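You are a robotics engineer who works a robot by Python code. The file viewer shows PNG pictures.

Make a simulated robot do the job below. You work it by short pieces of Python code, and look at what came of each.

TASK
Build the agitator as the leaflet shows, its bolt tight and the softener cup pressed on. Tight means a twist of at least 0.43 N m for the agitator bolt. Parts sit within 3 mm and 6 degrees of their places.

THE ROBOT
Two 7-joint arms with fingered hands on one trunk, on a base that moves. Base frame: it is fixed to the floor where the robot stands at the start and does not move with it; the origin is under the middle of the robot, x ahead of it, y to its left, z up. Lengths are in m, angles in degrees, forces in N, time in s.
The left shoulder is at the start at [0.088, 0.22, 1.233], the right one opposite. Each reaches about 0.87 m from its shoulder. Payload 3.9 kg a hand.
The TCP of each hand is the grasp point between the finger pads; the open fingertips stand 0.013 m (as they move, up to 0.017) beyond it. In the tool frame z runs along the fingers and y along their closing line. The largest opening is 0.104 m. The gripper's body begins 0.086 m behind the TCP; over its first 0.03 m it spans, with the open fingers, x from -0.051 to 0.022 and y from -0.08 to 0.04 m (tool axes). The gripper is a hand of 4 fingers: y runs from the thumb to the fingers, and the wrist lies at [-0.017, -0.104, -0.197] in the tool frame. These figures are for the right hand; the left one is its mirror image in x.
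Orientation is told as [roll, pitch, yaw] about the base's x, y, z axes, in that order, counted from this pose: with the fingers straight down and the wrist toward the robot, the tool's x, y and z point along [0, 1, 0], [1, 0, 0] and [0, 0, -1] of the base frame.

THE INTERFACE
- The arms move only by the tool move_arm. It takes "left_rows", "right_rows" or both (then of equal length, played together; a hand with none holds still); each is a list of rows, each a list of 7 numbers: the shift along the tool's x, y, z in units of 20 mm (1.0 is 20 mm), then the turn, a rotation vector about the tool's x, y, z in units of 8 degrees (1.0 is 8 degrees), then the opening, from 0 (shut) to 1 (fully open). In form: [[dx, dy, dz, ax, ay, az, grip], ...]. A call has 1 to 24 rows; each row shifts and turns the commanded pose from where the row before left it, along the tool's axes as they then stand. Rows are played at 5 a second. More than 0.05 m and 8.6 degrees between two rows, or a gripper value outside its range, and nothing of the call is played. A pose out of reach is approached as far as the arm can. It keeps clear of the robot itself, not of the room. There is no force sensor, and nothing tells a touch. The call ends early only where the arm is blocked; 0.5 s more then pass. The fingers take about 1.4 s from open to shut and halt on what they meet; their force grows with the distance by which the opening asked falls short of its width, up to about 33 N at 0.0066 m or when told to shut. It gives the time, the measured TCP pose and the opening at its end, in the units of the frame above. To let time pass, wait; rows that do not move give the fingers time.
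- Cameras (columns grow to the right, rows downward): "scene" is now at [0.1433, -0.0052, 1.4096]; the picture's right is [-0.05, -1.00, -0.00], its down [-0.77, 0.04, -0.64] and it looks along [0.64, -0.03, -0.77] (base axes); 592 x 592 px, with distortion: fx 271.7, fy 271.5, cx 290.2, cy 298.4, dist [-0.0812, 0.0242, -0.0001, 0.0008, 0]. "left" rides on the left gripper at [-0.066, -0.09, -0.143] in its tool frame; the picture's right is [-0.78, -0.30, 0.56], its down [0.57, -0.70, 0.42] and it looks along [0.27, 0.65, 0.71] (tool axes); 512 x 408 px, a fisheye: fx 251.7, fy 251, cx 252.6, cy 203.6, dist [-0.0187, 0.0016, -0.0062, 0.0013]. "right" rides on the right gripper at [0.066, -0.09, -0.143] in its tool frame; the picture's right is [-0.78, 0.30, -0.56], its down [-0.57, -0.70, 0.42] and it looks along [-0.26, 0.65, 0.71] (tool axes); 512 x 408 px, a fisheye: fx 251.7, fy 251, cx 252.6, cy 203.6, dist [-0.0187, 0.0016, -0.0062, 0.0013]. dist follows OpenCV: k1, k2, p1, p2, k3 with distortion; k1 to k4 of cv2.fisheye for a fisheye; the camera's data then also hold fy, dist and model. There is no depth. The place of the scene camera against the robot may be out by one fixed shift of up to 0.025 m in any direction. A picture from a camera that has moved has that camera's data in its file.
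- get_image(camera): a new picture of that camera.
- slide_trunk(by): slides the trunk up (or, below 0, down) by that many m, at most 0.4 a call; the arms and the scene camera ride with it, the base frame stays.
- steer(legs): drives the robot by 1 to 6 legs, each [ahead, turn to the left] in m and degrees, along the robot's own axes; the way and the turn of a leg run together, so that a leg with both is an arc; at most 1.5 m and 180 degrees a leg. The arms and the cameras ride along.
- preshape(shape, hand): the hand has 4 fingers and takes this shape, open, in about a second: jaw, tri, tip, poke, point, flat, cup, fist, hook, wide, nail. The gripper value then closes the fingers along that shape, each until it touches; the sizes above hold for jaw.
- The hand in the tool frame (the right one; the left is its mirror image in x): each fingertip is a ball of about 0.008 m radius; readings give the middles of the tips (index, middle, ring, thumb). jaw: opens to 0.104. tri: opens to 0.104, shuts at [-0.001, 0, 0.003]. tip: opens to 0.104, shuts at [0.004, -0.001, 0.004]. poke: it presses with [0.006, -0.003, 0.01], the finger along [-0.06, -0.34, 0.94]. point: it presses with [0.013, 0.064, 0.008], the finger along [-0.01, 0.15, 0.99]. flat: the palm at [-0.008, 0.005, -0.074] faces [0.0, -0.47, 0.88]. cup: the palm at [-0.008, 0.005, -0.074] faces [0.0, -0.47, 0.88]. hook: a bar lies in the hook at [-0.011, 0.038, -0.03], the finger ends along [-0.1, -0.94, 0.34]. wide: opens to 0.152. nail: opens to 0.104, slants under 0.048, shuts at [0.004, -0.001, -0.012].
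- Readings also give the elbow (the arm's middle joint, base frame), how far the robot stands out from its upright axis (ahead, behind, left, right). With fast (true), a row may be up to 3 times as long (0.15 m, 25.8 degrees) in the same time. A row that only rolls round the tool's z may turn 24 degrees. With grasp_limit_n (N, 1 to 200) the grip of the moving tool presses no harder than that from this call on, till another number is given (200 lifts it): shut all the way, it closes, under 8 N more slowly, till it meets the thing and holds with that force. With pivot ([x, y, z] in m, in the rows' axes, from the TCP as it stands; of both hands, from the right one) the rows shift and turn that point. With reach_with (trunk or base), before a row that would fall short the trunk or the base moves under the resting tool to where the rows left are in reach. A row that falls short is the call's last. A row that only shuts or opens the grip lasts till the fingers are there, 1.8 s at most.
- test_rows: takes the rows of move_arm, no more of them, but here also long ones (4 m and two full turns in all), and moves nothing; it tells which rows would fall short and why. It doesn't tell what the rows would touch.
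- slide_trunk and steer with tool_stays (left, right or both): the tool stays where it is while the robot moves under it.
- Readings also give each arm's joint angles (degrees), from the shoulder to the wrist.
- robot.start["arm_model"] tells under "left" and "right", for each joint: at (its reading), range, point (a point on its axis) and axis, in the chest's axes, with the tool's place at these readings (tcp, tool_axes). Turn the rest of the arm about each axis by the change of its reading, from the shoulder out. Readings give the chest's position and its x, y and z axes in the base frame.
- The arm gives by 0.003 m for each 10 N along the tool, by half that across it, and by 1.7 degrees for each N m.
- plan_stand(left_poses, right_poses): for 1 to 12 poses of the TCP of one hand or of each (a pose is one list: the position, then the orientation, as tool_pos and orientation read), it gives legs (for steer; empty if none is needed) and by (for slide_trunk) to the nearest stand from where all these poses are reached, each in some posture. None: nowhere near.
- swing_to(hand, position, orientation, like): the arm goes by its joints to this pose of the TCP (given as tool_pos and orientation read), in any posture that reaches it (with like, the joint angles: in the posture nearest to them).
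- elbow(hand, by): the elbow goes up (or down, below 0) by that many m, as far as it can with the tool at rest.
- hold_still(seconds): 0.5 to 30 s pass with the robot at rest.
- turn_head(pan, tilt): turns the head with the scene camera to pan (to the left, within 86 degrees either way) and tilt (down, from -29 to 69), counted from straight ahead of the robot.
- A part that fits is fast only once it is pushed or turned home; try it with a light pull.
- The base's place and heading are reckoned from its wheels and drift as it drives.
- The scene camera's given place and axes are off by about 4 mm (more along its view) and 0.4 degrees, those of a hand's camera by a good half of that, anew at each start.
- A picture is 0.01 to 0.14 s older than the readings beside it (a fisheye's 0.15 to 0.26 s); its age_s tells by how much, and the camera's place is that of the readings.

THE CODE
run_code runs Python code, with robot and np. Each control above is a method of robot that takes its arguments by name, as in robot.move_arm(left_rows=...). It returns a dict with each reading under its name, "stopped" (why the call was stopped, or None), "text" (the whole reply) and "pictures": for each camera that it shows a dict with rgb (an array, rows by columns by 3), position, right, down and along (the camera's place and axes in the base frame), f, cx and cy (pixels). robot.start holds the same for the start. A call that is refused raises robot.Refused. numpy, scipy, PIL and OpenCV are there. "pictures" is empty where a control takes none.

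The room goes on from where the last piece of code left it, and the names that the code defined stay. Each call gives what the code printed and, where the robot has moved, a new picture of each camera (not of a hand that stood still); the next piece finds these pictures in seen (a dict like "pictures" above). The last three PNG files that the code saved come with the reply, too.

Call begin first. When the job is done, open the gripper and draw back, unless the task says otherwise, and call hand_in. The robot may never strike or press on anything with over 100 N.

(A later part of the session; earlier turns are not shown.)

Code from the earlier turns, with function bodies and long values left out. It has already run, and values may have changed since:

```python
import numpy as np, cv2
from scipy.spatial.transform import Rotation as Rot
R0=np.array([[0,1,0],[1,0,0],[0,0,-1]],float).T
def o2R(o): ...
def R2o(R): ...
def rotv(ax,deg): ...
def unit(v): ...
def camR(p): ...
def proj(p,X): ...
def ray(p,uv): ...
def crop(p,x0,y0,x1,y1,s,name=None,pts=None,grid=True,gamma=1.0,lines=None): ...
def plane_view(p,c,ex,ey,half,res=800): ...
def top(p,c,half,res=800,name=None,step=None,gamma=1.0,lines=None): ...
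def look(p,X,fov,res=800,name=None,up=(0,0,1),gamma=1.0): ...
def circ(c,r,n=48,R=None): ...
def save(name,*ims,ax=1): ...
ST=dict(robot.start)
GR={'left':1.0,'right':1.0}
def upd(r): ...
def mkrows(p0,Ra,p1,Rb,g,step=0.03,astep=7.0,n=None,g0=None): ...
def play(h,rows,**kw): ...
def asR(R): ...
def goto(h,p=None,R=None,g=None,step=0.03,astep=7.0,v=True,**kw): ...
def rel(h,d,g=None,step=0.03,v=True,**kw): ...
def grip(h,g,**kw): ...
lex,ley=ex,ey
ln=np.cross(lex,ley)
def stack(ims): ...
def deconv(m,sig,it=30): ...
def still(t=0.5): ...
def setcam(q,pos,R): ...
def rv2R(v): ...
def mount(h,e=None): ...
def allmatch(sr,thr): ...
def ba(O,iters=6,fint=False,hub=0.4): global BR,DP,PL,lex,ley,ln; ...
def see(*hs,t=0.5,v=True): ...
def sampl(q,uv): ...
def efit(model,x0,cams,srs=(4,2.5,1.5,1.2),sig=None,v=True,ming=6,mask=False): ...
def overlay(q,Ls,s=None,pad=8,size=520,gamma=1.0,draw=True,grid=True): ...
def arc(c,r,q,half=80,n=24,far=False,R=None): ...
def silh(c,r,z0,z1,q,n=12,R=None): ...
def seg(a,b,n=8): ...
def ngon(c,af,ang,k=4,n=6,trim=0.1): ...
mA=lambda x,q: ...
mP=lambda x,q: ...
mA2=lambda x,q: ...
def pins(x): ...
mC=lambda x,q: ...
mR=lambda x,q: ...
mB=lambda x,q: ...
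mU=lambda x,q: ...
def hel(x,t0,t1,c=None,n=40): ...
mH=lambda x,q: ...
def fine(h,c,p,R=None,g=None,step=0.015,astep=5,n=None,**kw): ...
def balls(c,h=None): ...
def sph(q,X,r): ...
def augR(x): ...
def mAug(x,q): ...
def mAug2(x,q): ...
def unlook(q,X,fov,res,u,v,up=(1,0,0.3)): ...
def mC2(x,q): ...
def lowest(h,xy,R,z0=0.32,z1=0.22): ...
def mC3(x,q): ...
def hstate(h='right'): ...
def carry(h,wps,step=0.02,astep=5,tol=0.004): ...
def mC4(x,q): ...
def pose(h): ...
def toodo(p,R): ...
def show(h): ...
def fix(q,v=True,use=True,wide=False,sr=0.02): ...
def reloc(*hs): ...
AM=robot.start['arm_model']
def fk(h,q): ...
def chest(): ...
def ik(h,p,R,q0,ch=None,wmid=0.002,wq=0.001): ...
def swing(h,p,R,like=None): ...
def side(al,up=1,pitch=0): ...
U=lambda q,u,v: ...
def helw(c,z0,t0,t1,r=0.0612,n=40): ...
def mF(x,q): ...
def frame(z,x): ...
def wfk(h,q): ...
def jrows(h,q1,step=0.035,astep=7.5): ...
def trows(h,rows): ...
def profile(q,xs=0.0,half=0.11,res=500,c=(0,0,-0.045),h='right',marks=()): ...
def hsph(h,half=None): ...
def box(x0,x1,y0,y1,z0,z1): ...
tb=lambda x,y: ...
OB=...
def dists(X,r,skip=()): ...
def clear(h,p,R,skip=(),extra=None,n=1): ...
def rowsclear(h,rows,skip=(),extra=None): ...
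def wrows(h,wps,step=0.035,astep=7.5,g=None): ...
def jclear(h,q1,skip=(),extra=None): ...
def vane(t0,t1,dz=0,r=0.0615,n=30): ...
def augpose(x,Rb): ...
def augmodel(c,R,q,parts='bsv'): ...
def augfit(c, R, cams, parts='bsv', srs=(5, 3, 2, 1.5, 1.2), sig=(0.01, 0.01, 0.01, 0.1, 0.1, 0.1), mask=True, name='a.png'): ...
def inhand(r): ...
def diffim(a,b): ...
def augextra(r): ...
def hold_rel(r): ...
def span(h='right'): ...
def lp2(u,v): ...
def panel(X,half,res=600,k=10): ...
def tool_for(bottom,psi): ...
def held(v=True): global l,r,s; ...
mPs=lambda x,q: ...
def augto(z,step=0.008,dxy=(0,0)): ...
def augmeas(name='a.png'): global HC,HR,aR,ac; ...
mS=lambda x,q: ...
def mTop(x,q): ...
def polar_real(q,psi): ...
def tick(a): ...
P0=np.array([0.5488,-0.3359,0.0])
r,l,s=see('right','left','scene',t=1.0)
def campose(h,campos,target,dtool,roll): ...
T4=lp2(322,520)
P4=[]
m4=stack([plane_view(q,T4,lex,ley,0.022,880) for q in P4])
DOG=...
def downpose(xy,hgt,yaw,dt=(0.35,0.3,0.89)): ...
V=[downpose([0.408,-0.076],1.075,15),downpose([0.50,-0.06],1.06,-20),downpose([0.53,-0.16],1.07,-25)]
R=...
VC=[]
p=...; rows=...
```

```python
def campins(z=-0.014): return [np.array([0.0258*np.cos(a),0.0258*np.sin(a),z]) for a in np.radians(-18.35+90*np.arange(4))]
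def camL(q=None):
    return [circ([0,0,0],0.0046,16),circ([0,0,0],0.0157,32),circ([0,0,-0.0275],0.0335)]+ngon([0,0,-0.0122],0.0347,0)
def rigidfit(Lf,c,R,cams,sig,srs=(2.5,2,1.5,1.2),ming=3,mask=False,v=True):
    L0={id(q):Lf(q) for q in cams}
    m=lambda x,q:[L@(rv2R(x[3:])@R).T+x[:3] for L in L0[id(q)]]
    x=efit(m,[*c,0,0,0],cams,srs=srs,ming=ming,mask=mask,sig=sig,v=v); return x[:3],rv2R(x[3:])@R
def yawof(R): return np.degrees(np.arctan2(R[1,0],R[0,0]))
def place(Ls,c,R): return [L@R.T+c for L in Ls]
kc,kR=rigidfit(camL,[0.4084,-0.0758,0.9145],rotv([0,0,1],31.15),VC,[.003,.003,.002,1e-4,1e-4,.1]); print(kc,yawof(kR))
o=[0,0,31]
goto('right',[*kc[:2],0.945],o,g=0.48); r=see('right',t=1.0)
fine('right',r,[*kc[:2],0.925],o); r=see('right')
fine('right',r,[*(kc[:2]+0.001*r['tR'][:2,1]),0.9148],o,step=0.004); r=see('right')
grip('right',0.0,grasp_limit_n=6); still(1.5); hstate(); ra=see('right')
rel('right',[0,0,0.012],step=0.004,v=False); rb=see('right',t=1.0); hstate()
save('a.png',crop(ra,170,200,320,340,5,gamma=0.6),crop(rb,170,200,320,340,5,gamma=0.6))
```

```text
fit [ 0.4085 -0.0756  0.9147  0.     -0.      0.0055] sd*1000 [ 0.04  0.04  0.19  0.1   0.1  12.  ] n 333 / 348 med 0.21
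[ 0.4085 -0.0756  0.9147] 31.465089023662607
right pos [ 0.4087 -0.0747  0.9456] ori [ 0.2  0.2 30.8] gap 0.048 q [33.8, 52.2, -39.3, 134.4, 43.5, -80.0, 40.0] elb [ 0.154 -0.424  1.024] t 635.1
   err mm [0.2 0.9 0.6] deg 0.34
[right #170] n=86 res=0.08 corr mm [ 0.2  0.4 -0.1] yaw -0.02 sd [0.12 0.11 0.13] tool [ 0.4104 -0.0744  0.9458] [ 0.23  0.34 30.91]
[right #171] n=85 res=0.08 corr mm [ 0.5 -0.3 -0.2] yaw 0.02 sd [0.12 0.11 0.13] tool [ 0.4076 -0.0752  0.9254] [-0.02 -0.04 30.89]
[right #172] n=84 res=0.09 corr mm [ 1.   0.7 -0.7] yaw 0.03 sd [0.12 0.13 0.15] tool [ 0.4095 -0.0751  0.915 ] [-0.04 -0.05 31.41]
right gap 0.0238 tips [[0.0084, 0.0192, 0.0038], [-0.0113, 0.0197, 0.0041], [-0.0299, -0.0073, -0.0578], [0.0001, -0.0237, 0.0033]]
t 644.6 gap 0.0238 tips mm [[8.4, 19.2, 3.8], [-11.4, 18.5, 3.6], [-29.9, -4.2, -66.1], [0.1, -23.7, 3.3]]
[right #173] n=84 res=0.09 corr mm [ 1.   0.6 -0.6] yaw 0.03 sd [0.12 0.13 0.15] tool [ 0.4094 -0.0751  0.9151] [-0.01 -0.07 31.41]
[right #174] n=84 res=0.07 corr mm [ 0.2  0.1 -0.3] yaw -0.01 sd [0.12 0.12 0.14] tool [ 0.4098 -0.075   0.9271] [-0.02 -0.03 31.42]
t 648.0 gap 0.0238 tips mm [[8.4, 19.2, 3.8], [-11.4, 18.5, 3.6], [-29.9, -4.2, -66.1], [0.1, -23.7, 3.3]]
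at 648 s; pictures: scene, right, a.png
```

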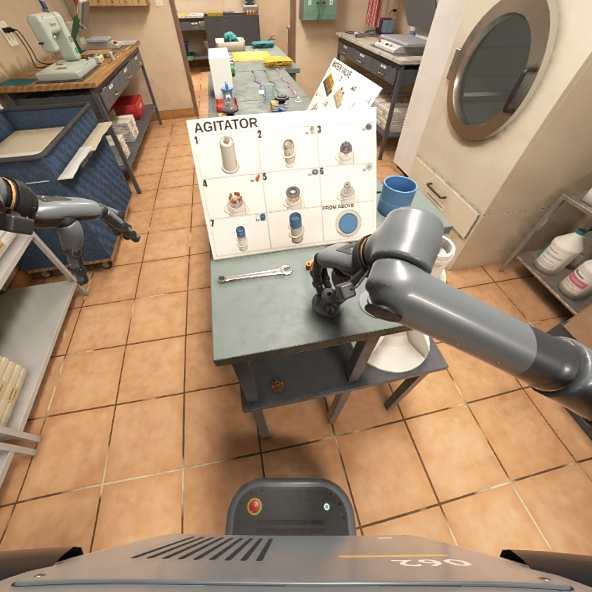

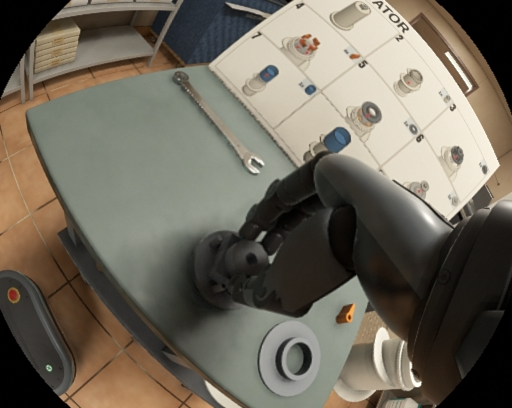

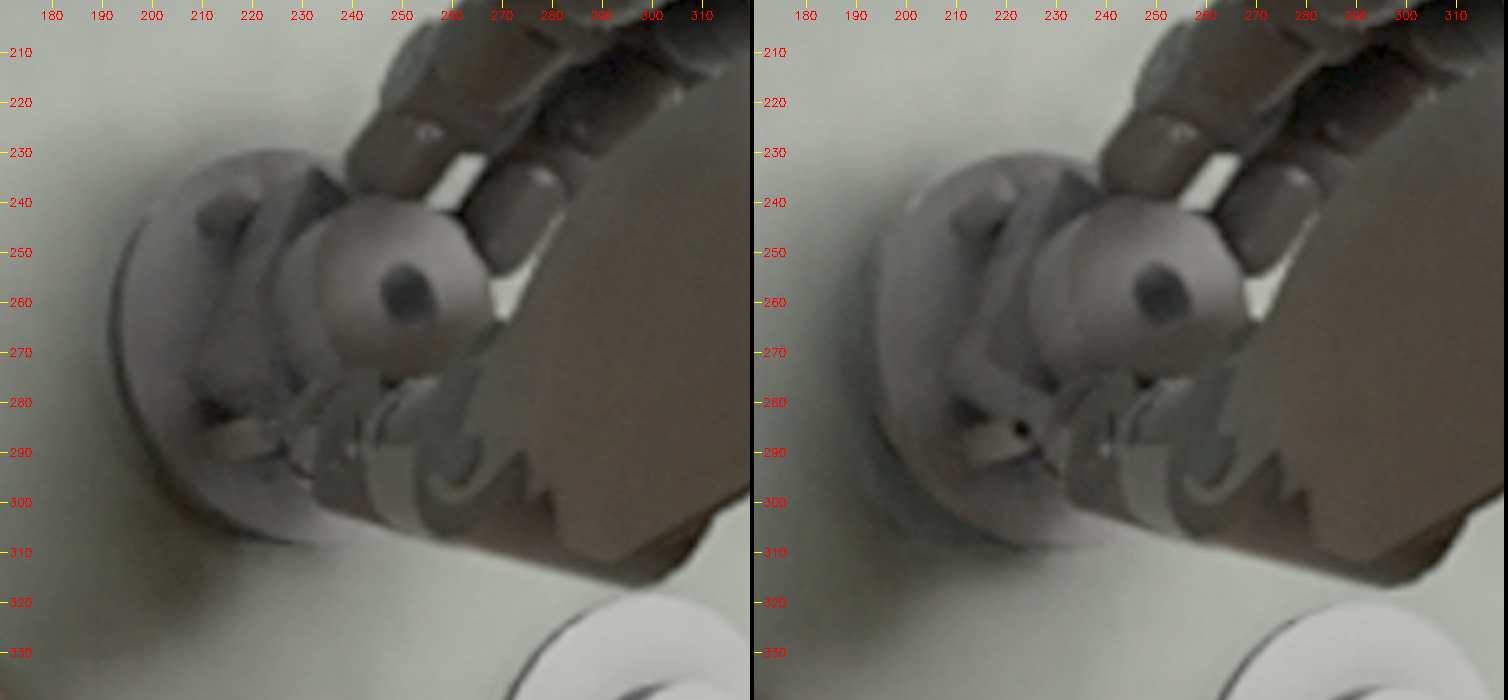

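```python
upd(robot.preshape(shape='fist',hand='left')); GR['left']=1.0; still(1.0); hstate('left')
def wsph(h,p,R): S=hsph(h); return np.array(p)+S[:,:3]@asR(R).T,S[:,3]
def handdist(A,B): return (np.linalg.norm(A[0][:,None]-B[0][None],axis=2)-A[1][:,None]-B[1][None]).min()
RS=[wsph('right',[*P0[:2],z],[0,0,y]) for y in (0,12,50,100) for z in (0.95,1.0)]
tg=np.array([*P0[:2],0.935]); tL,RcL=mount('left'); res=[]
for az in (85,95,105,115,125):
  for el in (18,28,38):
    for D in (0.15,0.18,0.21):
      cp=tg+D*np.array([np.cos(np.radians(az))*np.cos(np.radians(el)),np.sin(np.radians(az))*np.cos(np.radians(el)),np.sin(np.radians(el))])
      for uv in ((330,70),(390,90),(440,130),(450,200),(430,290),(200,60),(130,90)):
        dt=RcL@(camR(l).T@ray(l,uv))
        for roll in range(-180,180,20):
            p,R=campose('left',cp,tg,dt,roll); k,d=clear('left',p,R)
            if d<0.022: continue
            W=wsph('left',p,R); dd=min(handdist(W,B) for B in RS)
            if dd<0.025: continue
            res.append((D,az,el,uv,roll,k,d,round(dd,3),p,R))
print(len(res)); good=[]
for e in sorted(res,key=lambda e:(e[0],e[1])):
    if len(good)>25: break
    q,err,elb,wr=ik('left',e[8],e[9],[60,30,-40,80,50,-60,10])
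    rg=np.array(AM['left']['range']); mg=min((q-rg[:,0]).min(),(rg[:,1]-q).min())
    if err<1 and mg>12 and q[3]>35:
        a=min(dists(np.linspace(elb,wr,8),0.055).values()); good.append(e+(q,)); print(len(good)-1,e[:8],e[8].round(3),R2o(e[9]).round(),q,elb,round(a,3))
```

```text
t 652.9 gap 0.0 tips mm [[-7.2, -4.8, -54.4], [11.9, -7.1, -55.8], [29.2, -9.7, -60.9], [-21.2, 16.1, -18.0]]
348
0 (0.15, 85, 18, (440, 130), -160, 'ring', 0.026, np.float64(0.053)) [ 0.414 -0.303  0.987] [ 128.   55. -166.] [ 69.  -5. -39.  41. 119. -81. 124.] [0.25 0.12 1.07] 0.034
1 (0.15, 85, 18, (450, 200), -160, 'ring', 0.024, np.float64(0.054)) [ 0.42  -0.309  0.968] [102.  52. 176.] [ 73.  -4. -45.  41. 118. -79. 139.] [0.26 0.11 1.08] 0.054
2 (0.15, 85, 28, (390, 90), -160, 'table', 0.035, np.float64(0.046)) [ 0.419 -0.319  0.987] [ 142.   65. -152.] [ 69.  -5. -41.  45. 116. -74. 117.] [0.26 0.12 1.07] 0.044
3 (0.15, 85, 28, (440, 130), -160, 'ring', 0.041, np.float64(0.039)) [ 0.414 -0.312  0.989] [111.  57. 179.] [ 74.  -4. -44.  43. 118. -80. 133.] [0.26 0.12 1.09] 0.074
4 (0.15, 85, 28, (450, 200), -160, 'ring', 0.041, np.float64(0.041)) [ 0.419 -0.315  0.97 ] [ 86.  51. 163.] [ 80.  -5. -49.  39. 117. -81. 147.] [0.26 0.1  1.11] 0.094
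5 (0.15, 85, 38, (330, 70), -160, 'auger', 0.035, np.float64(0.033)) [ 0.428 -0.339  0.988] [ 166.   72. -127.] [ 71.  -6. -43.  44. 113. -67. 109.] [0.25 0.11 1.07] 0.054
6 (0.15, 85, 38, (390, 90), -160, 'table', 0.048, np.float64(0.036)) [ 0.418 -0.328  0.987] [ 119.   69. -173.] [ 74.  -4. -46.  45. 114. -74. 126.] [0.26 0.11 1.09] 0.084
7 (0.15, 85, 38, (440, 130), -160, 'ring', 0.057, np.float64(0.027)) [ 0.413 -0.322  0.991] [ 92.  57. 164.] [ 81.  -6. -47.  38. 117. -82. 140.] [0.26 0.1  1.12] 0.104
8 (0.15, 85, 38, (440, 130), -140, 'ring', 0.024, np.float64(0.041)) [ 0.409 -0.291  0.952] [ 78.  71. 139.] [ 80.  -4. -52.  40. 112. -84. 123.] [0.26 0.1  1.11] 0.094
9 (0.15, 85, 38, (450, 200), -140, 'table', 0.025, np.float64(0.038)) [ 0.42  -0.292  0.934] [ 56.  61. 126.] [ 84.  -5. -59.  41. 110. -83. 138.] [0.26 0.1  1.13] 0.114
10 (0.15, 95, 18, (390, 90), -180, 'bolt', 0.023, np.float64(0.027)) [ 0.441 -0.344  1.026] [ 138.   44. -137.] [ 70.   3. -82.  50.   4.  47. -87.] [0.26 0.15 1.06] 0.026
11 (0.15, 95, 18, (440, 130), -160, 'bolt', 0.03, np.float64(0.052)) [ 0.411 -0.327  0.987] [ 128.   55. -156.] [ 62.   0. -46.  59. 118. -63. 134.] [0.25 0.15 1.04] 0.034
12 (0.15, 95, 18, (450, 200), -180, 'bolt', 0.041, np.float64(0.032)) [ 0.435 -0.344  1.009] [ 101.   33. -169.] [ 81.   2. -91.  41.   1.  60. -49.] [0.27 0.13 1.11] 0.074
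13 (0.15, 95, 18, (450, 200), -160, 'ring', 0.032, np.float64(0.05)) [ 0.417 -0.332  0.968] [ 102.   52. -174.] [ 69.   2. -54.  58. 118. -62. 151.] [0.26 0.15 1.07] 0.054
14 (0.15, 95, 28, (390, 90), -160, 'table', 0.035, np.float64(0.046)) [ 0.418 -0.342  0.987] [ 142.   65. -142.] [ 64.  -0. -48.  60. 113. -57. 128.] [0.25 0.15 1.04] 0.045
15 (0.15, 95, 28, (440, 130), -160, 'table', 0.049, np.float64(0.039)) [ 0.412 -0.336  0.989] [ 111.   57. -171.] [ 69.   1. -51.  59. 117. -63. 144.] [0.26 0.14 1.07] 0.074
16 (0.15, 95, 28, (450, 200), -160, 'ring', 0.047, np.float64(0.028)) [ 0.417 -0.338  0.97 ] [ 86.  51. 173.] [ 78.   1. -59.  55. 120. -64. 159.] [0.27 0.13 1.1 ] 0.094
17 (0.15, 95, 38, (330, 70), -160, 'auger', 0.035, np.float64(0.031)) [ 0.43  -0.36   0.988] [ 166.   72. -117.] [ 67.  -2. -51.  58. 109. -51. 122.] [0.25 0.13 1.05] 0.055
18 (0.15, 95, 38, (390, 90), -160, 'table', 0.048, np.float64(0.031)) [ 0.419 -0.351  0.987] [ 119.   69. -163.] [ 71.   0. -53.  59. 112. -58. 138.] [0.26 0.14 1.07] 0.085
19 (0.15, 95, 38, (440, 130), -140, 'ring', 0.025, np.float64(0.041)) [ 0.403 -0.316  0.952] [ 78.  71. 149.] [ 76.   1. -57.  57. 110. -71. 138.] [0.27 0.13 1.09] 0.094
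20 (0.15, 105, 18, (390, 90), -180, 'cam', 0.033, np.float64(0.027)) [ 0.444 -0.362  1.026] [ 138.   44. -127.] [ 66.   3. -78.  58.   3.  30. -90.] [0.26 0.16 1.04] 0.036
21 (0.15, 105, 18, (440, 130), -160, 'table', 0.034, np.float64(0.052)) [ 0.411 -0.351  0.987] [ 128.   55. -146.] [ 62.   3. -54.  69. 116. -45. 143.] [0.25 0.16 1.03] 0.043
22 (0.15, 105, 18, (450, 200), -160, 'table', 0.033, np.float64(0.045)) [ 0.418 -0.355  0.968] [ 102.   52. -164.] [ 79.   6. -90.  53. -12.  41. -56.] [0.28 0.15 1.1 ] 0.06
23 (0.15, 105, 28, (330, 70), -160, 'cam', 0.029, np.float64(0.033)) [ 0.434 -0.372  0.989] [178.  63. -96.] [ 60.  -1. -53.  65. 108. -34. 120.] [0.24 0.15 1.02] 0.024
24 (0.15, 105, 28, (390, 90), -160, 'table', 0.041, np.float64(0.044)) [ 0.421 -0.364  0.987] [ 142.   65. -132.] [ 65.   3. -57.  69. 110. -39. 139.] [0.26 0.16 1.04] 0.053
25 (0.15, 105, 28, (440, 130), -160, 'table', 0.05, np.float64(0.034)) [ 0.414 -0.36   0.989] [ 111.   57. -161.] [ 72.   5. -61.  68. 119. -45. 154.] [0.27 0.16 1.08] 0.079
at 653 s; pictures: scene, left
```

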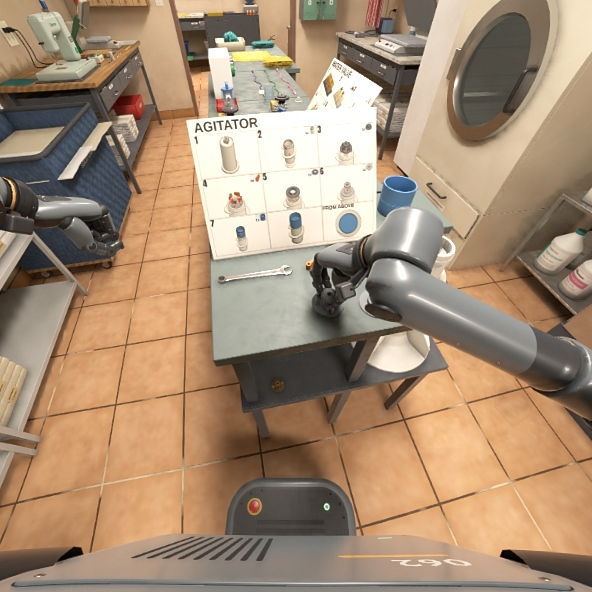

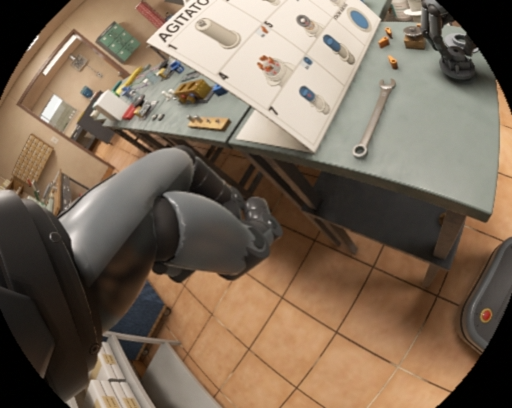

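```python
rng=np.random.default_rng(0); res=[]
for i in range(30000):
    oo=[rng.uniform(-50,30),rng.uniform(-55,10),rng.uniform(-90,-10)]; R=o2R(oo)
    az,el,D=rng.uniform(88,120),rng.uniform(15,36),rng.uniform(0.16,0.25)
    cp=tg+D*np.array([np.cos(np.radians(az))*np.cos(np.radians(el)),np.sin(np.radians(az))*np.cos(np.radians(el)),np.sin(np.radians(el))]); p=cp-R@tL
    uv=proj(setcam(l,cp,R@RcL),tg)
    if uv[1]<65 or np.hypot(uv[0]-253,uv[1]-204)>200 or uv[0]<330: continue
    k,d=clear('left',p,R)
    if d<0.025: continue
    W=wsph('left',p,R); dd=min(handdist(W,B) for B in RS)
    if dd<0.03: continue
    res.append((round(D,3),round(az),round(el),uv.round(),k,d,round(dd,3),p,R))
print(len(res)); good=[]
for e in sorted(res,key=lambda e:e[0]):
    if len(good)>14: break
    q,err,elb,wr=ik('left',e[7],e[8],[60,20,-44,89,51,-76,15]); mg=min((q-rg[:,0]).min(),(rg[:,1]-q).min())
    if err<1 and mg>10 and q[3]>35:
        a=min(dists(np.linspace(elb,wr,8),0.055).values()); good.append(e+(q,)); print(len(good)-1,e[:7],e[7].round(3),R2o(e[8]).round(),q,elb,round(a,3))
```

```text
943
0 (0.164, 111, 21, array([419., 212.]), 'leaflet', 0.025, np.float64(0.031)) [ 0.651 -0.284  0.964] [ -6. -49. -47.] [ 71.  -8. -41.  36.  94.  -8. -46.] [0.25 0.1  1.07] 0.035
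1 (0.164, 110, 22, array([422., 167.]), 'leaflet', 0.029, np.float64(0.032)) [ 0.658 -0.276  0.973] [ 15. -44. -61.] [ 70.  -8. -51.  36.  34.  -4.   6.] [0.25 0.1  1.06] 0.064
2 (0.169, 119, 21, array([390.,  86.]), 'leaflet', 0.026, np.float64(0.036)) [ 0.648 -0.229  0.955] [ 27. -29. -54.] [ 72.   3. -71.  51.   4. -29.  49.] [0.27 0.15 1.07] 0.094
3 (0.171, 112, 32, array([428., 233.]), 'leaflet', 0.031, np.float64(0.033)) [ 0.651 -0.283  0.978] [ -6. -42. -45.] [ 73.  -7. -56.  36.  40.  -6.  22.] [0.25 0.1  1.08] 0.074
4 (0.171, 108, 21, array([452., 191.]), 'leaflet', 0.046, np.float64(0.034)) [ 0.657 -0.277  1.01 ] [ 25. -53. -72.] [ 69.  -3. -52.  44.  61.   3. -21.] [0.26 0.12 1.06] 0.065
5 (0.171, 114, 30, array([425., 144.]), 'leaflet', 0.028, np.float64(0.035)) [ 0.658 -0.255  0.975] [ 19. -32. -56.] [ 76.  -1. -68.  42.  18. -18.  39.] [0.26 0.12 1.09] 0.104
6 (0.172, 113, 32, array([446., 152.]), 'leaflet', 0.03, np.float64(0.039)) [ 0.664 -0.255  0.989] [ 20. -35. -56.] [ 75.  -1. -66.  41.  11. -17.  44.] [0.26 0.12 1.09] 0.104
7 (0.172, 114, 35, array([441., 144.]), 'leaflet', 0.034, np.float64(0.032)) [ 0.664 -0.257  0.991] [ 23. -30. -58.] [ 80.  -2. -72.  40.  21. -20.  38.] [0.27 0.11 1.1 ] 0.124
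8 (0.173, 119, 30, array([440., 173.]), 'leaflet', 0.034, np.float64(0.045)) [ 0.649 -0.247  0.98 ] [ 12. -39. -46.] [ 69.   1. -63.  48.  -5. -22.  62.] [0.26 0.14 1.06] 0.094
9 (0.173, 118, 24, array([427., 225.]), 'leaflet', 0.036, np.float64(0.031)) [ 0.641 -0.268  0.982] [ -3. -50. -43.] [ 57. -12. -35.  44.   0.  -6.  29.] [0.22 0.1  1.02] 0.055
10 (0.174, 116, 32, array([435., 168.]), 'leaflet', 0.037, np.float64(0.032)) [ 0.655 -0.26   0.988] [ 18. -36. -56.] [ 74.  -1. -65.  44.  11. -17.  43.] [0.26 0.13 1.08] 0.104
11 (0.175, 117, 27, array([426., 111.]), 'leaflet', 0.033, np.float64(0.043)) [ 0.654 -0.231  0.979] [ 25. -32. -54.] [ 73.   3. -69.  51.   3. -28.  50.] [0.27 0.15 1.08] 0.104
12 (0.175, 108, 23, array([420., 135.]), 'leaflet', 0.028, np.float64(0.036)) [ 0.662 -0.262  0.98 ] [ 24. -38. -67.] [ 72.  -4. -58.  40.  27.  -8.  14.] [0.26 0.12 1.07] 0.085
13 (0.176, 115, 29, array([440., 210.]), 'leaflet', 0.027, np.float64(0.043)) [ 0.65  -0.259  0.978] [ -1. -43. -41.] [ 64.  -5. -50.  43.  -3. -11.  52.] [0.24 0.12 1.04] 0.074
14 (0.176, 117, 26, array([403., 167.]), 'leaflet', 0.028, np.float64(0.033)) [ 0.64  -0.259  0.959] [  8. -36. -51.] [ 69.  -0. -62.  47.  16. -16.  40.] [0.26 0.14 1.06] 0.084
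at 653 s; pictures: none, as the robot has not moved
```

```python
def obspose(az,el,D,oo):
    R=o2R(oo); cp=tg+D*np.array([np.cos(np.radians(az))*np.cos(np.radians(el)),np.sin(np.radians(az))*np.cos(np.radians(el)),np.sin(np.radians(el))]); p=cp-R@tL
    print('obs',p,proj(setcam(l,cp,R@RcL),tg).round(),clear('left',p,R,n=2),min(handdist(wsph('left',p,R),B) for B in RS)); return p,R
OP=obspose(116,27,0.19,[22,-31,-54])
OB.pop('cam')
carry('right',[([0.41,-0.075,0.985],[0,0,31]),([0.47,-0.25,1.0],[0,0,20]),([P0[0],P0[1],0.99],[0,0,11.5])],tol=0.012)
LW=[([0.46,0.12,1.03],[0,-10,-35]),([0.54,-0.08,1.01],[12,-25,-48]),OP]
rows=wrows('left',LW); print(rowsclear('left',rows)); trows('left',rows)
```

```text
obs [ 0.6475 -0.2242  0.9768] [417. 116.] [('leaflet', 0.034), ('bolt', 0.082)] 0.0498060863003863
at [0.4087, -0.0761, 0.986] [-0.1, -0.1, 31.0] gap 0.024 q [37.6, 52.4, -35.2, 135.5, 49.2, -84.4, 40.4] elb [0.1669, -0.4201, 1.0349]
at [0.4696, -0.2483, 0.9999] [0.2, -0.2, 19.9] gap 0.0241 q [24.5, 66.8, -14.1, 125.1, 62.3, -76.6, 27.3] elb [0.0983, -0.4772, 1.0686]
at [0.5483, -0.3336, 0.9899] [-0.5, 0.2, 11.9] gap 0.024 q [32.6, 64.3, -18.1, 104.0, 61.4, -73.8, 19.5] elb [0.1302, -0.4635, 1.074]
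{'table': 0.165, 'leaflet': 0.034, 'bolt': 0.093}
20 every row is in reach
at 658 s; pictures: scene, right
```

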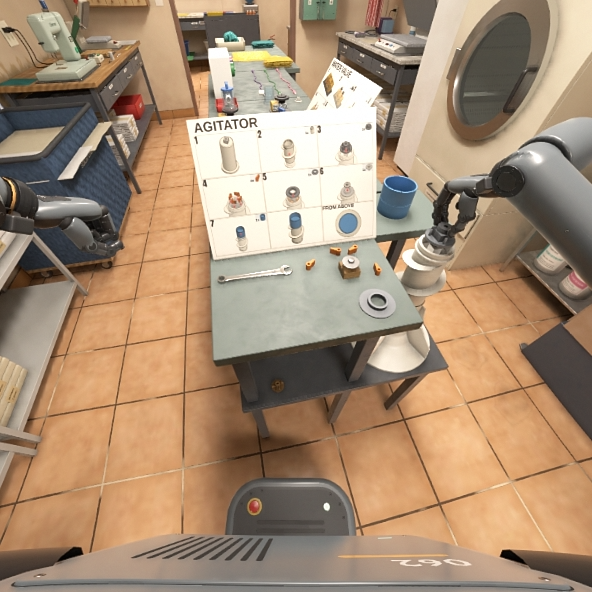

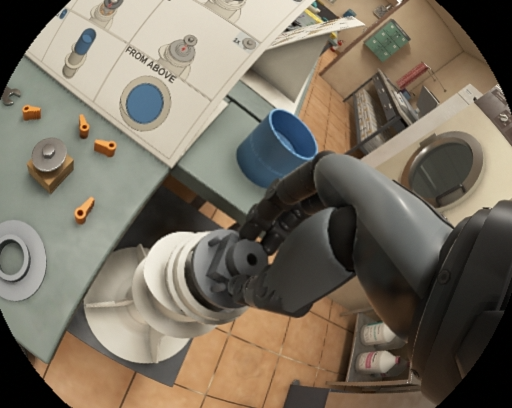

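```python
def armclear(h):
    p,R,pts=wfk(h,ST[h+'_joint angles']); o_=dists(np.r_[np.linspace(pts[1],pts[3],6),np.linspace(pts[3],pts[5],8)],0.05); k=min(o_,key=o_.get); return k,round(float(o_[k]),3)
for w in LW:
    play('left',wrows('left',[w])); show('left'); print(armclear('left'))
r,l,s=see('right','left','scene')
save('a.png',look(l,[*P0[:2],0.955],45,780,gamma=0.8),look(r,[*P0[:2],0.955],45,780,gamma=0.8))
```

```text
left pos [0.461  0.1196 1.032 ] ori [  0.3  -9.5 -35. ] gap 0.0 q [31.2, 47.0, -18.2, 130.2, 52.3, -81.4, 21.9] elb [0.151 0.412 1.004] t 660.0
('table', 0.235)
left pos [ 0.5384 -0.079   1.0118] ori [ 12.1 -25.2 -47.9] gap 0.0 q [45.7, 25.3, -44.3, 107.9, 21.8, -59.0, 22.3] elb [0.221 0.294 0.991] t 662.0
('table', 0.126)
left pos [ 0.6467 -0.223   0.9757] ori [ 21.7 -31.1 -54.2] gap 0.0 q [64.6, 0.1, -53.1, 55.2, 7.6, -30.5, 28.0] elb [0.252 0.145 1.042] t 663.8
('table', 0.113)
[right #175] n=12 res=0.18 corr mm [ 0.1 -0.2 -0.5] yaw -0.01 sd [0.31 0.3  0.3 ] tool [ 0.5485 -0.3349  0.9894] [-0.41  0.16 11.77]
[left #176] n=9 res=0.08 corr mm [-0.2  0.6  1.2] yaw 0.02 sd [0.34 0.11 0.12] tool [ 0.6491 -0.2244  0.9779] [ 21.82 -31.27 -54.1 ]
[scene #177] n=115 res=0.10 corr mm [ 0.1 -0.3  0.4] yaw 0.02 sd [0.24 0.19 0.17] tool [ 0.0699 -0.0017  1.3397]
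at 664 s; pictures: scene, left, a.png
```

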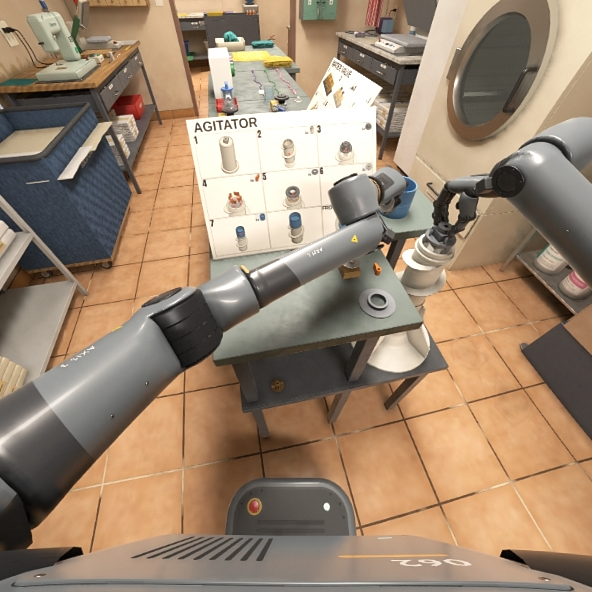

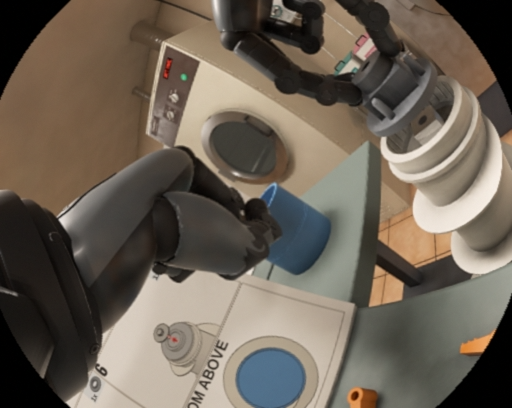

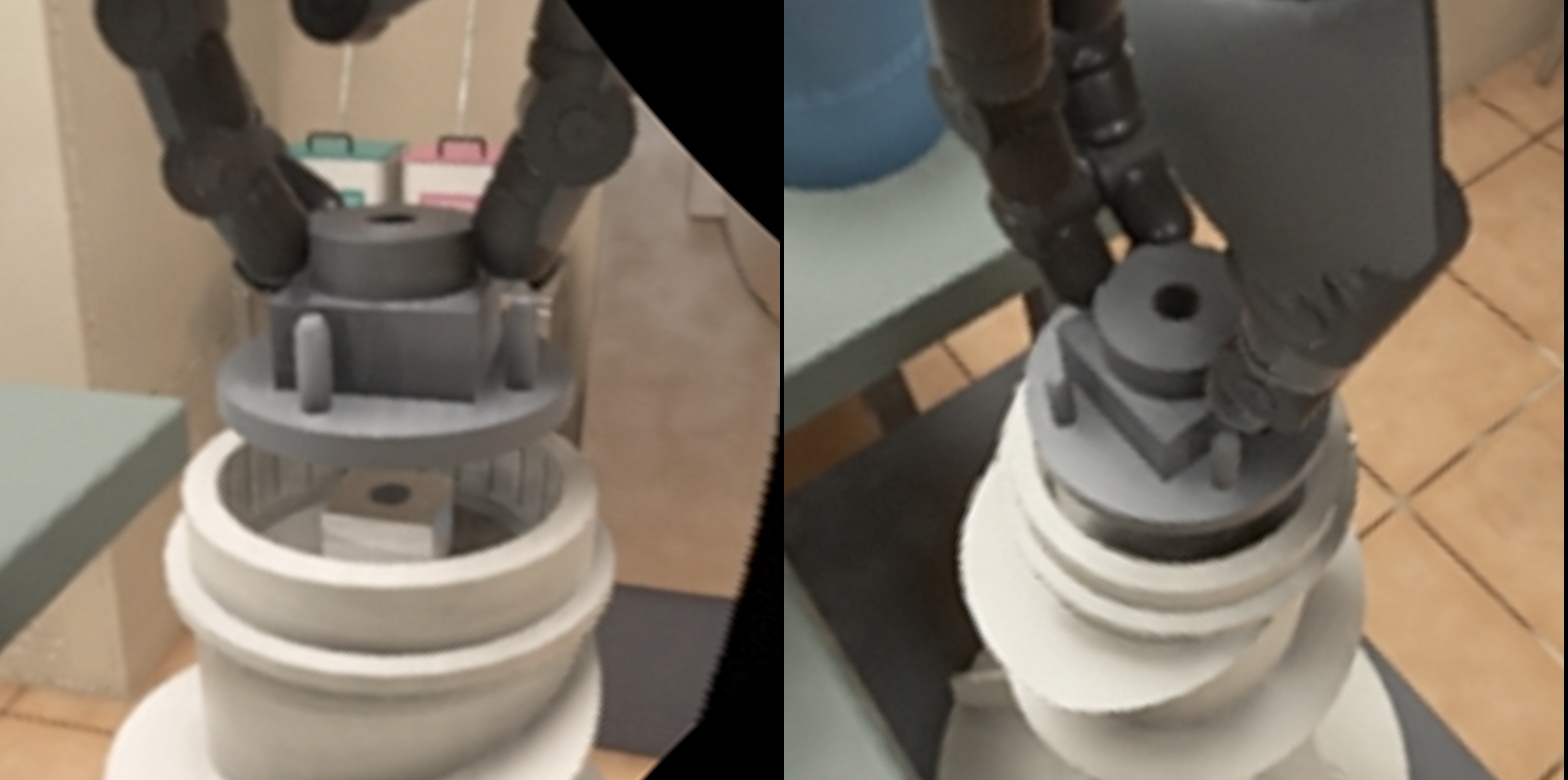

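```python
KD=dict(rd=0.0335,zd=-0.0268,zb=-0.0318,zq=-0.0108,w=0.0347,zp=-0.0135,rp=0.0024,pr=0.0258,pa=-18.35)
def camparts(c,R,q,K=None,disc=True):
    K=K or KD; d=R.T@(q['position']-c); Q_={'position':d}; out=[circ([0,0,0],0.0046,16),arc([0,0,0],0.0157,Q_,70),arc([0,0,K['zq']],0.0157,Q_,50,n=12)]
    if disc: out+=[arc([0,0,K['zd']],K['rd'],Q_,100,n=36),arc([0,0,K['zb']],K['rd'],Q_,70)]
    for k in range(4):
        Rk=rotv([0,0,1],90*k); n=Rk[:,0]; w=K['w']/2
        if (d-n*w)@n>0.02:
            out.append(seg([w,-w*0.85,K['zq']],[w,w*0.85,K['zq']],10)@Rk.T)
            if disc: out.append(seg([w,0,K['zd']],[w,w*0.85,K['zd']],6)@Rk.T)
            for sg in(1,-1): out.append(seg([w,sg*w,K['zq']-0.002],[w,sg*w,K['zd']+0.002 if disc else K['zq']-0.006],5)@Rk.T)
        pc=Rk@np.array([K['pr']*np.cos(np.radians(K['pa'])),K['pr']*np.sin(np.radians(K['pa'])),0])
        if unit(d[:2])@unit(pc[:2])>-0.1: out+=silh(pc,K['rp'],K['zd']+0.001 if disc else K['zp']-0.007,K['zp']-0.003,Q_,7)
    return out
c0=r['tp']+r['tR']@[-0.0005,-0.0015,0.0]; R0_=rotv([0,0,1],11.5)
keys=list(KD)
def mK(x,q): K=dict(zip(keys,x[6:])); R=rv2R(x[3:6])@R0_; return place(camparts(c0,R0_,q,K),x[:3],R)
x=efit(mK,[*c0,0,0,0,*KD.values()],[r,l],srs=(3,2,1.5,1.2,1.0),sig=[.003]*3+[.05,.05,.1]+[.001]*8+[1.0],ming=3)
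kc,kR=x[:3],rv2R(x[3:6])@R0_; print(dict(zip(keys,np.round(x[6:],4))),yawof(kR),np.degrees(kR[:2,2]))
AC=np.array([0.5489,-0.3368,0.9366])
def refL(q): return [arc(AC,0.0346,q,80),arc(AC,0.0412,q,90),arc(AC-[0,0,0.0148],0.0442,q,80)]+(ngon([0.5484,-0.3358,0.9323],0.0212,np.radians(11.8))+[circ([0.5484,-0.3358,0.9323],0.0044,16)] if q['cam']=='left' else [])
save('a.png',*[overlay(q,mK(x,q)+refL(q),size=780,gamma=0.7,pad=3) for q in (l,r)])
```

```text
fit [  0.5477  -0.3355   0.9882  -0.0165   0.0206   0.0105   0.0337  -0.0273  -0.0274  -0.0109   0.0355  -0.0135   0.0027   0.0255 -19.0876] sd*1000 [  0.08   0.09   0.09   4.18   3.86   7.31   0.1    0.11   0.13   0.11   0.18   1.     0.08   0.11 553.15] n 286 / 352 med 0.17
{'rd': np.float64(0.0337), 'zd': np.float64(-0.0273), 'zb': np.float64(-0.0274), 'zq': np.float64(-0.0109), 'w': np.float64(0.0355), 'zp': np.float64(-0.0135), 'rp': np.float64(0.0027), 'pr': np.float64(0.0255), 'pa': np.float64(-19.0876)} 12.09417896830726 [1.1742 0.9528]
at 664 s; pictures: a.png
```

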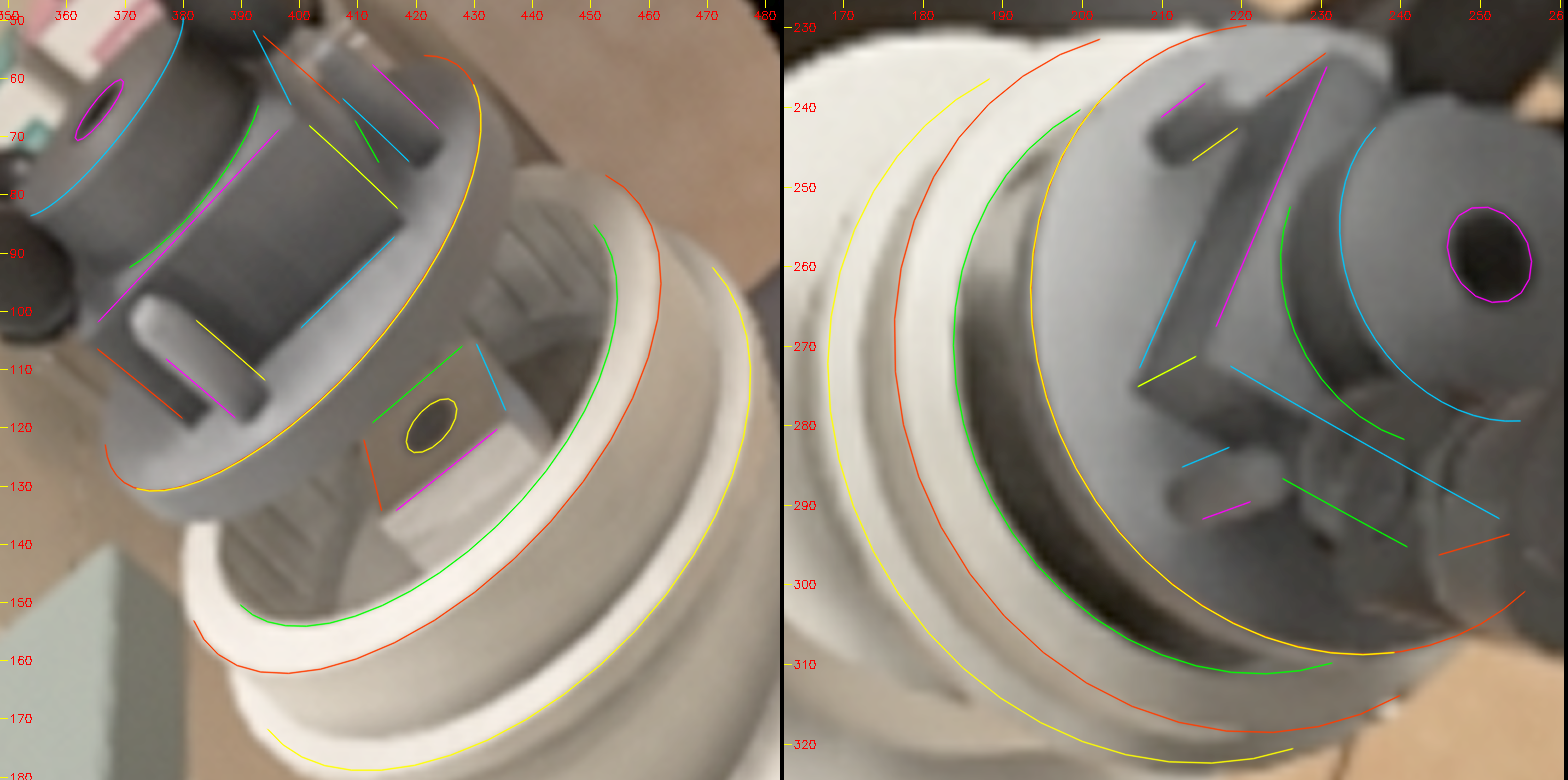

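```python
KD.update(rd=0.0336,zd=-0.0273,zb=-0.0324,zq=-0.0109,w=0.0353,rp=0.0026,pr=0.0256,pa=-18.8)
def kmeas(name=None,disc=True):
    global r,l,kc,kR,KH
    r,l=see('right','left',v=False); c,R=r['tp']+r['tR']@KH[0],r['tR']@KH[1]
    kc,kR=rigidfit(lambda q:camparts(c,R,q,disc=disc),c,R,[r,l],[.003]*3+[.05,.05,.1],srs=(2,1.5,1.2,1.0),v=False)
    KH=(r['tR'].T@(kc-r['tp']),r['tR'].T@kR); b=kc+kR[:,2]*KD['zb']
    print('bottom',b,'off mm',((b[:2]-SQ)*1000).round(2),'tilt',np.degrees(kR[:2,2]).round(2),'yaw',yawof(kR).round(1),'in hand',(KH[0]*1000).round(1),np.degrees(KH[1][:2,2]).round(1),'tool z',r['tp'][2].round(4))
    if name: save(name,*[overlay(q,place(camparts(kc,kR,q,disc=disc),kc,kR)+refL(q)[:2],size=780,gamma=0.7,pad=3) for q in (l,r)])
    return b
def kto(z,xy,step=0.004,yaw=11.8):
    Rk=rotv([0,0,1],yaw); Rt=Rk@KH[1].T; fine('right',r,np.array([*xy,z-KD['zb']])-Rt@KH[0],Rt,step=step,astep=1.5)
SQ=np.array([0.5486,-0.3359]); KH=(r['tR'].T@(kc-r['tp']),r['tR'].T@kR); AIM=np.array([0.5487,-0.3364])
kmeas()
for i in range(4):
    kto(0.9392,AIM); b=kmeas('a.png')
    if np.linalg.norm(b[:2]-AIM)<0.0005: break
```

```text
bottom [ 0.5469 -0.336   0.9557] off mm [-1.69 -0.07] tilt [1.4 1. ] yaw 11.9 in hand [-0.4 -0.8  1.5] [0.3 1.4] tool z 0.9895
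bottom [ 0.5484 -0.3353  0.9388] off mm [-0.25  0.6 ] tilt [ 0.04 -0.22] yaw 11.9 in hand [-0.4 -1.   1.2] [0.1 1.1] tool z 0.9724
bottom [ 0.5488 -0.337   0.9393] off mm [ 0.16 -1.06] tilt [ 0.17 -0.09] yaw 11.9 in hand [-0.5 -0.7  1.7] [0.2 1.3] tool z 0.9735
bottom [ 0.5499 -0.3354  0.9388] off mm [1.34 0.54] tilt [-1.38 -0.48] yaw 11.0 in hand [-0.2 -1.   1.7] [0.  0.2] tool z 0.9729
bottom [ 0.548  -0.336   0.9401] off mm [-0.61 -0.13] tilt [-0.26  0.17] yaw 11.5 in hand [-0.1 -0.9  1.5] [0.3 0.1] tool z 0.974
at 670 s; pictures: scene, right, a.png
```

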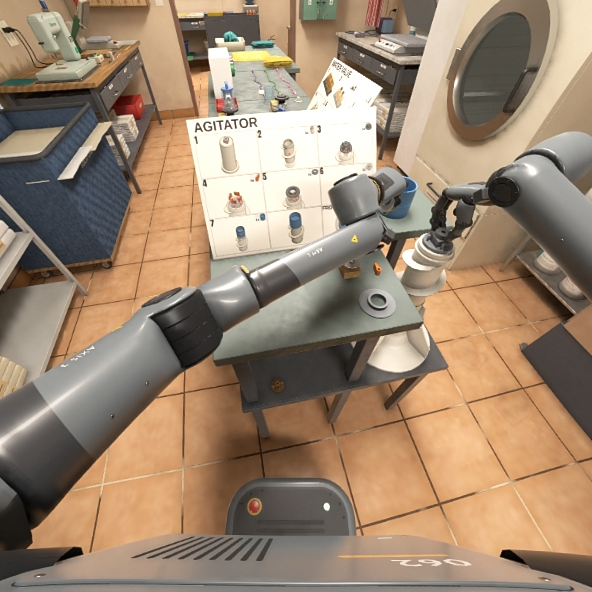

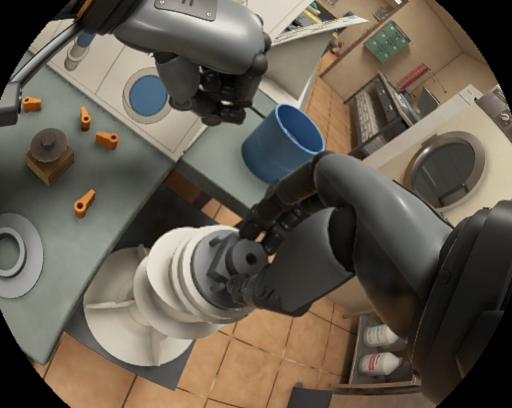

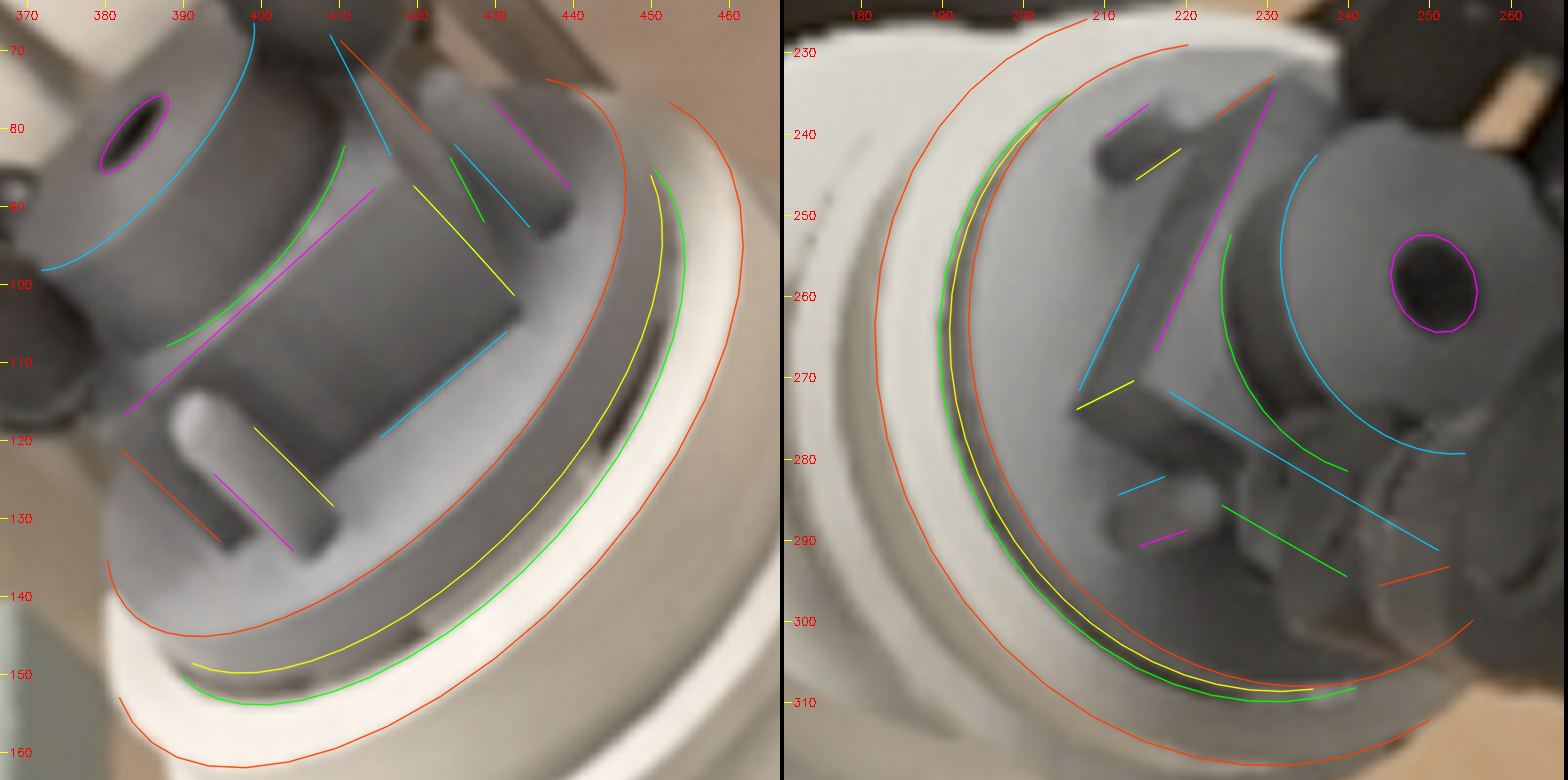

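```python
rel('right',[0,0,0.01],v=False); kmeas(); E=[]
for i in range(10):
    p_true=r['tp'].copy(); k0=kc.copy(); rd=pose('right')[0]; Rrd=pose('right')[1]; Rt=r['tR']
    d_=np.array([0,0,0.002*(-1)**i]) if i<6 else np.zeros(3)
    play('right',mkrows(p_true,Rt,p_true+d_,Rt,0.0,n=1)); 
    r,l=see('right','left',v=False); c,R=r['tp']+r['tR']@KH[0],r['tR']@KH[1]
    kc,kR=rigidfit(lambda q:camparts(c,R,q),c,R,[r,l],[.003]*3+[.05,.05,.1],srs=(2,1.5,1.2,1.0),v=False)
    print('cmd',d_*1000,'err(tool)',((r['tp']-p_true-d_)*1000).round(2),'err(cam)',((kc-k0-d_)*1000).round(2),'reading-true',((rd-p_true)*1000).round(2),'rot',np.degrees(Rot.from_matrix(r['tR']@Rt.T).as_rotvec()).round(2),'sd',(r['sd'][:3]*1000).round(2))
```

```text
bottom [ 0.5483 -0.3376  0.9494] off mm [-0.32 -1.71] tilt [0.18 0.37] yaw 12.7 in hand [-0.4 -0.6  1.8] [0.4 0.5] tool z 0.9836
cmd [0. 0. 2.] err(tool) [0.73 0.28 0.03] err(cam) [0.31 0.27 0.48] reading-true [-0.21 -0.36 -0.46] rot [-0.02 -0.01  0.  ] sd [0.29 0.28 0.28]
cmd [ 0.  0. -2.] err(tool) [-0.91 -0.39 -0.19] err(cam) [-0.64 -0.44 -0.61] reading-true [-0.24 -0.74 -0.6 ] rot [-0.    0.03  0.02] sd [0.25 0.24 0.22]
cmd [0. 0. 2.] err(tool) [ 0.6  -0.12  0.27] err(cam) [ 0.42 -0.14  0.42] reading-true [-0.13 -1.24 -1.4 ] rot [-0.01 -0.01  0.  ] sd [0.29 0.29 0.28]
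cmd [ 0.  0. -2.] err(tool) [ 0.09 -0.42  0.01] err(cam) [ 0.23 -0.15 -0.1 ] reading-true [ 0.57 -0.62  0.42] rot [ 0.02 -0.01 -0.01] sd [0.27 0.28 0.23]
cmd [0. 0. 2.] err(tool) [ 0.1  -0.44 -0.15] err(cam) [ 0.27 -0.43 -0.42] reading-true [ 0.18 -0.5   0.01] rot [ 0.   -0.    0.01] sd [0.27 0.26 0.24]
cmd [ 0.  0. -2.] err(tool) [-0.41  0.67 -0.1 ] err(cam) [-0.58  0.72  0.2 ] reading-true [ 0.58 -0.06 -0.14] rot [-0.01  0.01 -0.  ] sd [0.26 0.25 0.22]
cmd [0. 0. 0.] err(tool) [0.01 0.08 0.06] err(cam) [ 0.29 -0.2   0.02] reading-true [-0.41 -0.62 -0.84] rot [0. 0. 0.] sd [0.26 0.25 0.22]
cmd [0. 0. 0.] err(tool) [-0.02 -0.04  0.01] err(cam) [-0.   -0.03  0.03] reading-true [-0.32 -0.6  -0.9 ] rot [-0.   -0.01 -0.  ] sd [0.26 0.25 0.22]
cmd [0. 0. 0.] err(tool) [ 0.02 -0.01 -0.04] err(cam) [-0.01 -0.03 -0.03] reading-true [-0.4  -0.66 -0.91] rot [ 0. -0.  0.] sd [0.26 0.25 0.22]
cmd [0. 0. 0.] err(tool) [-0.01  0.03  0.  ] err(cam) [-0.04  0.21  0.04] reading-true [-0.42 -0.65 -0.87] rot [ 0. -0.  0.] sd [0.26 0.25 0.22]
at 680 s; pictures: scene, right
```

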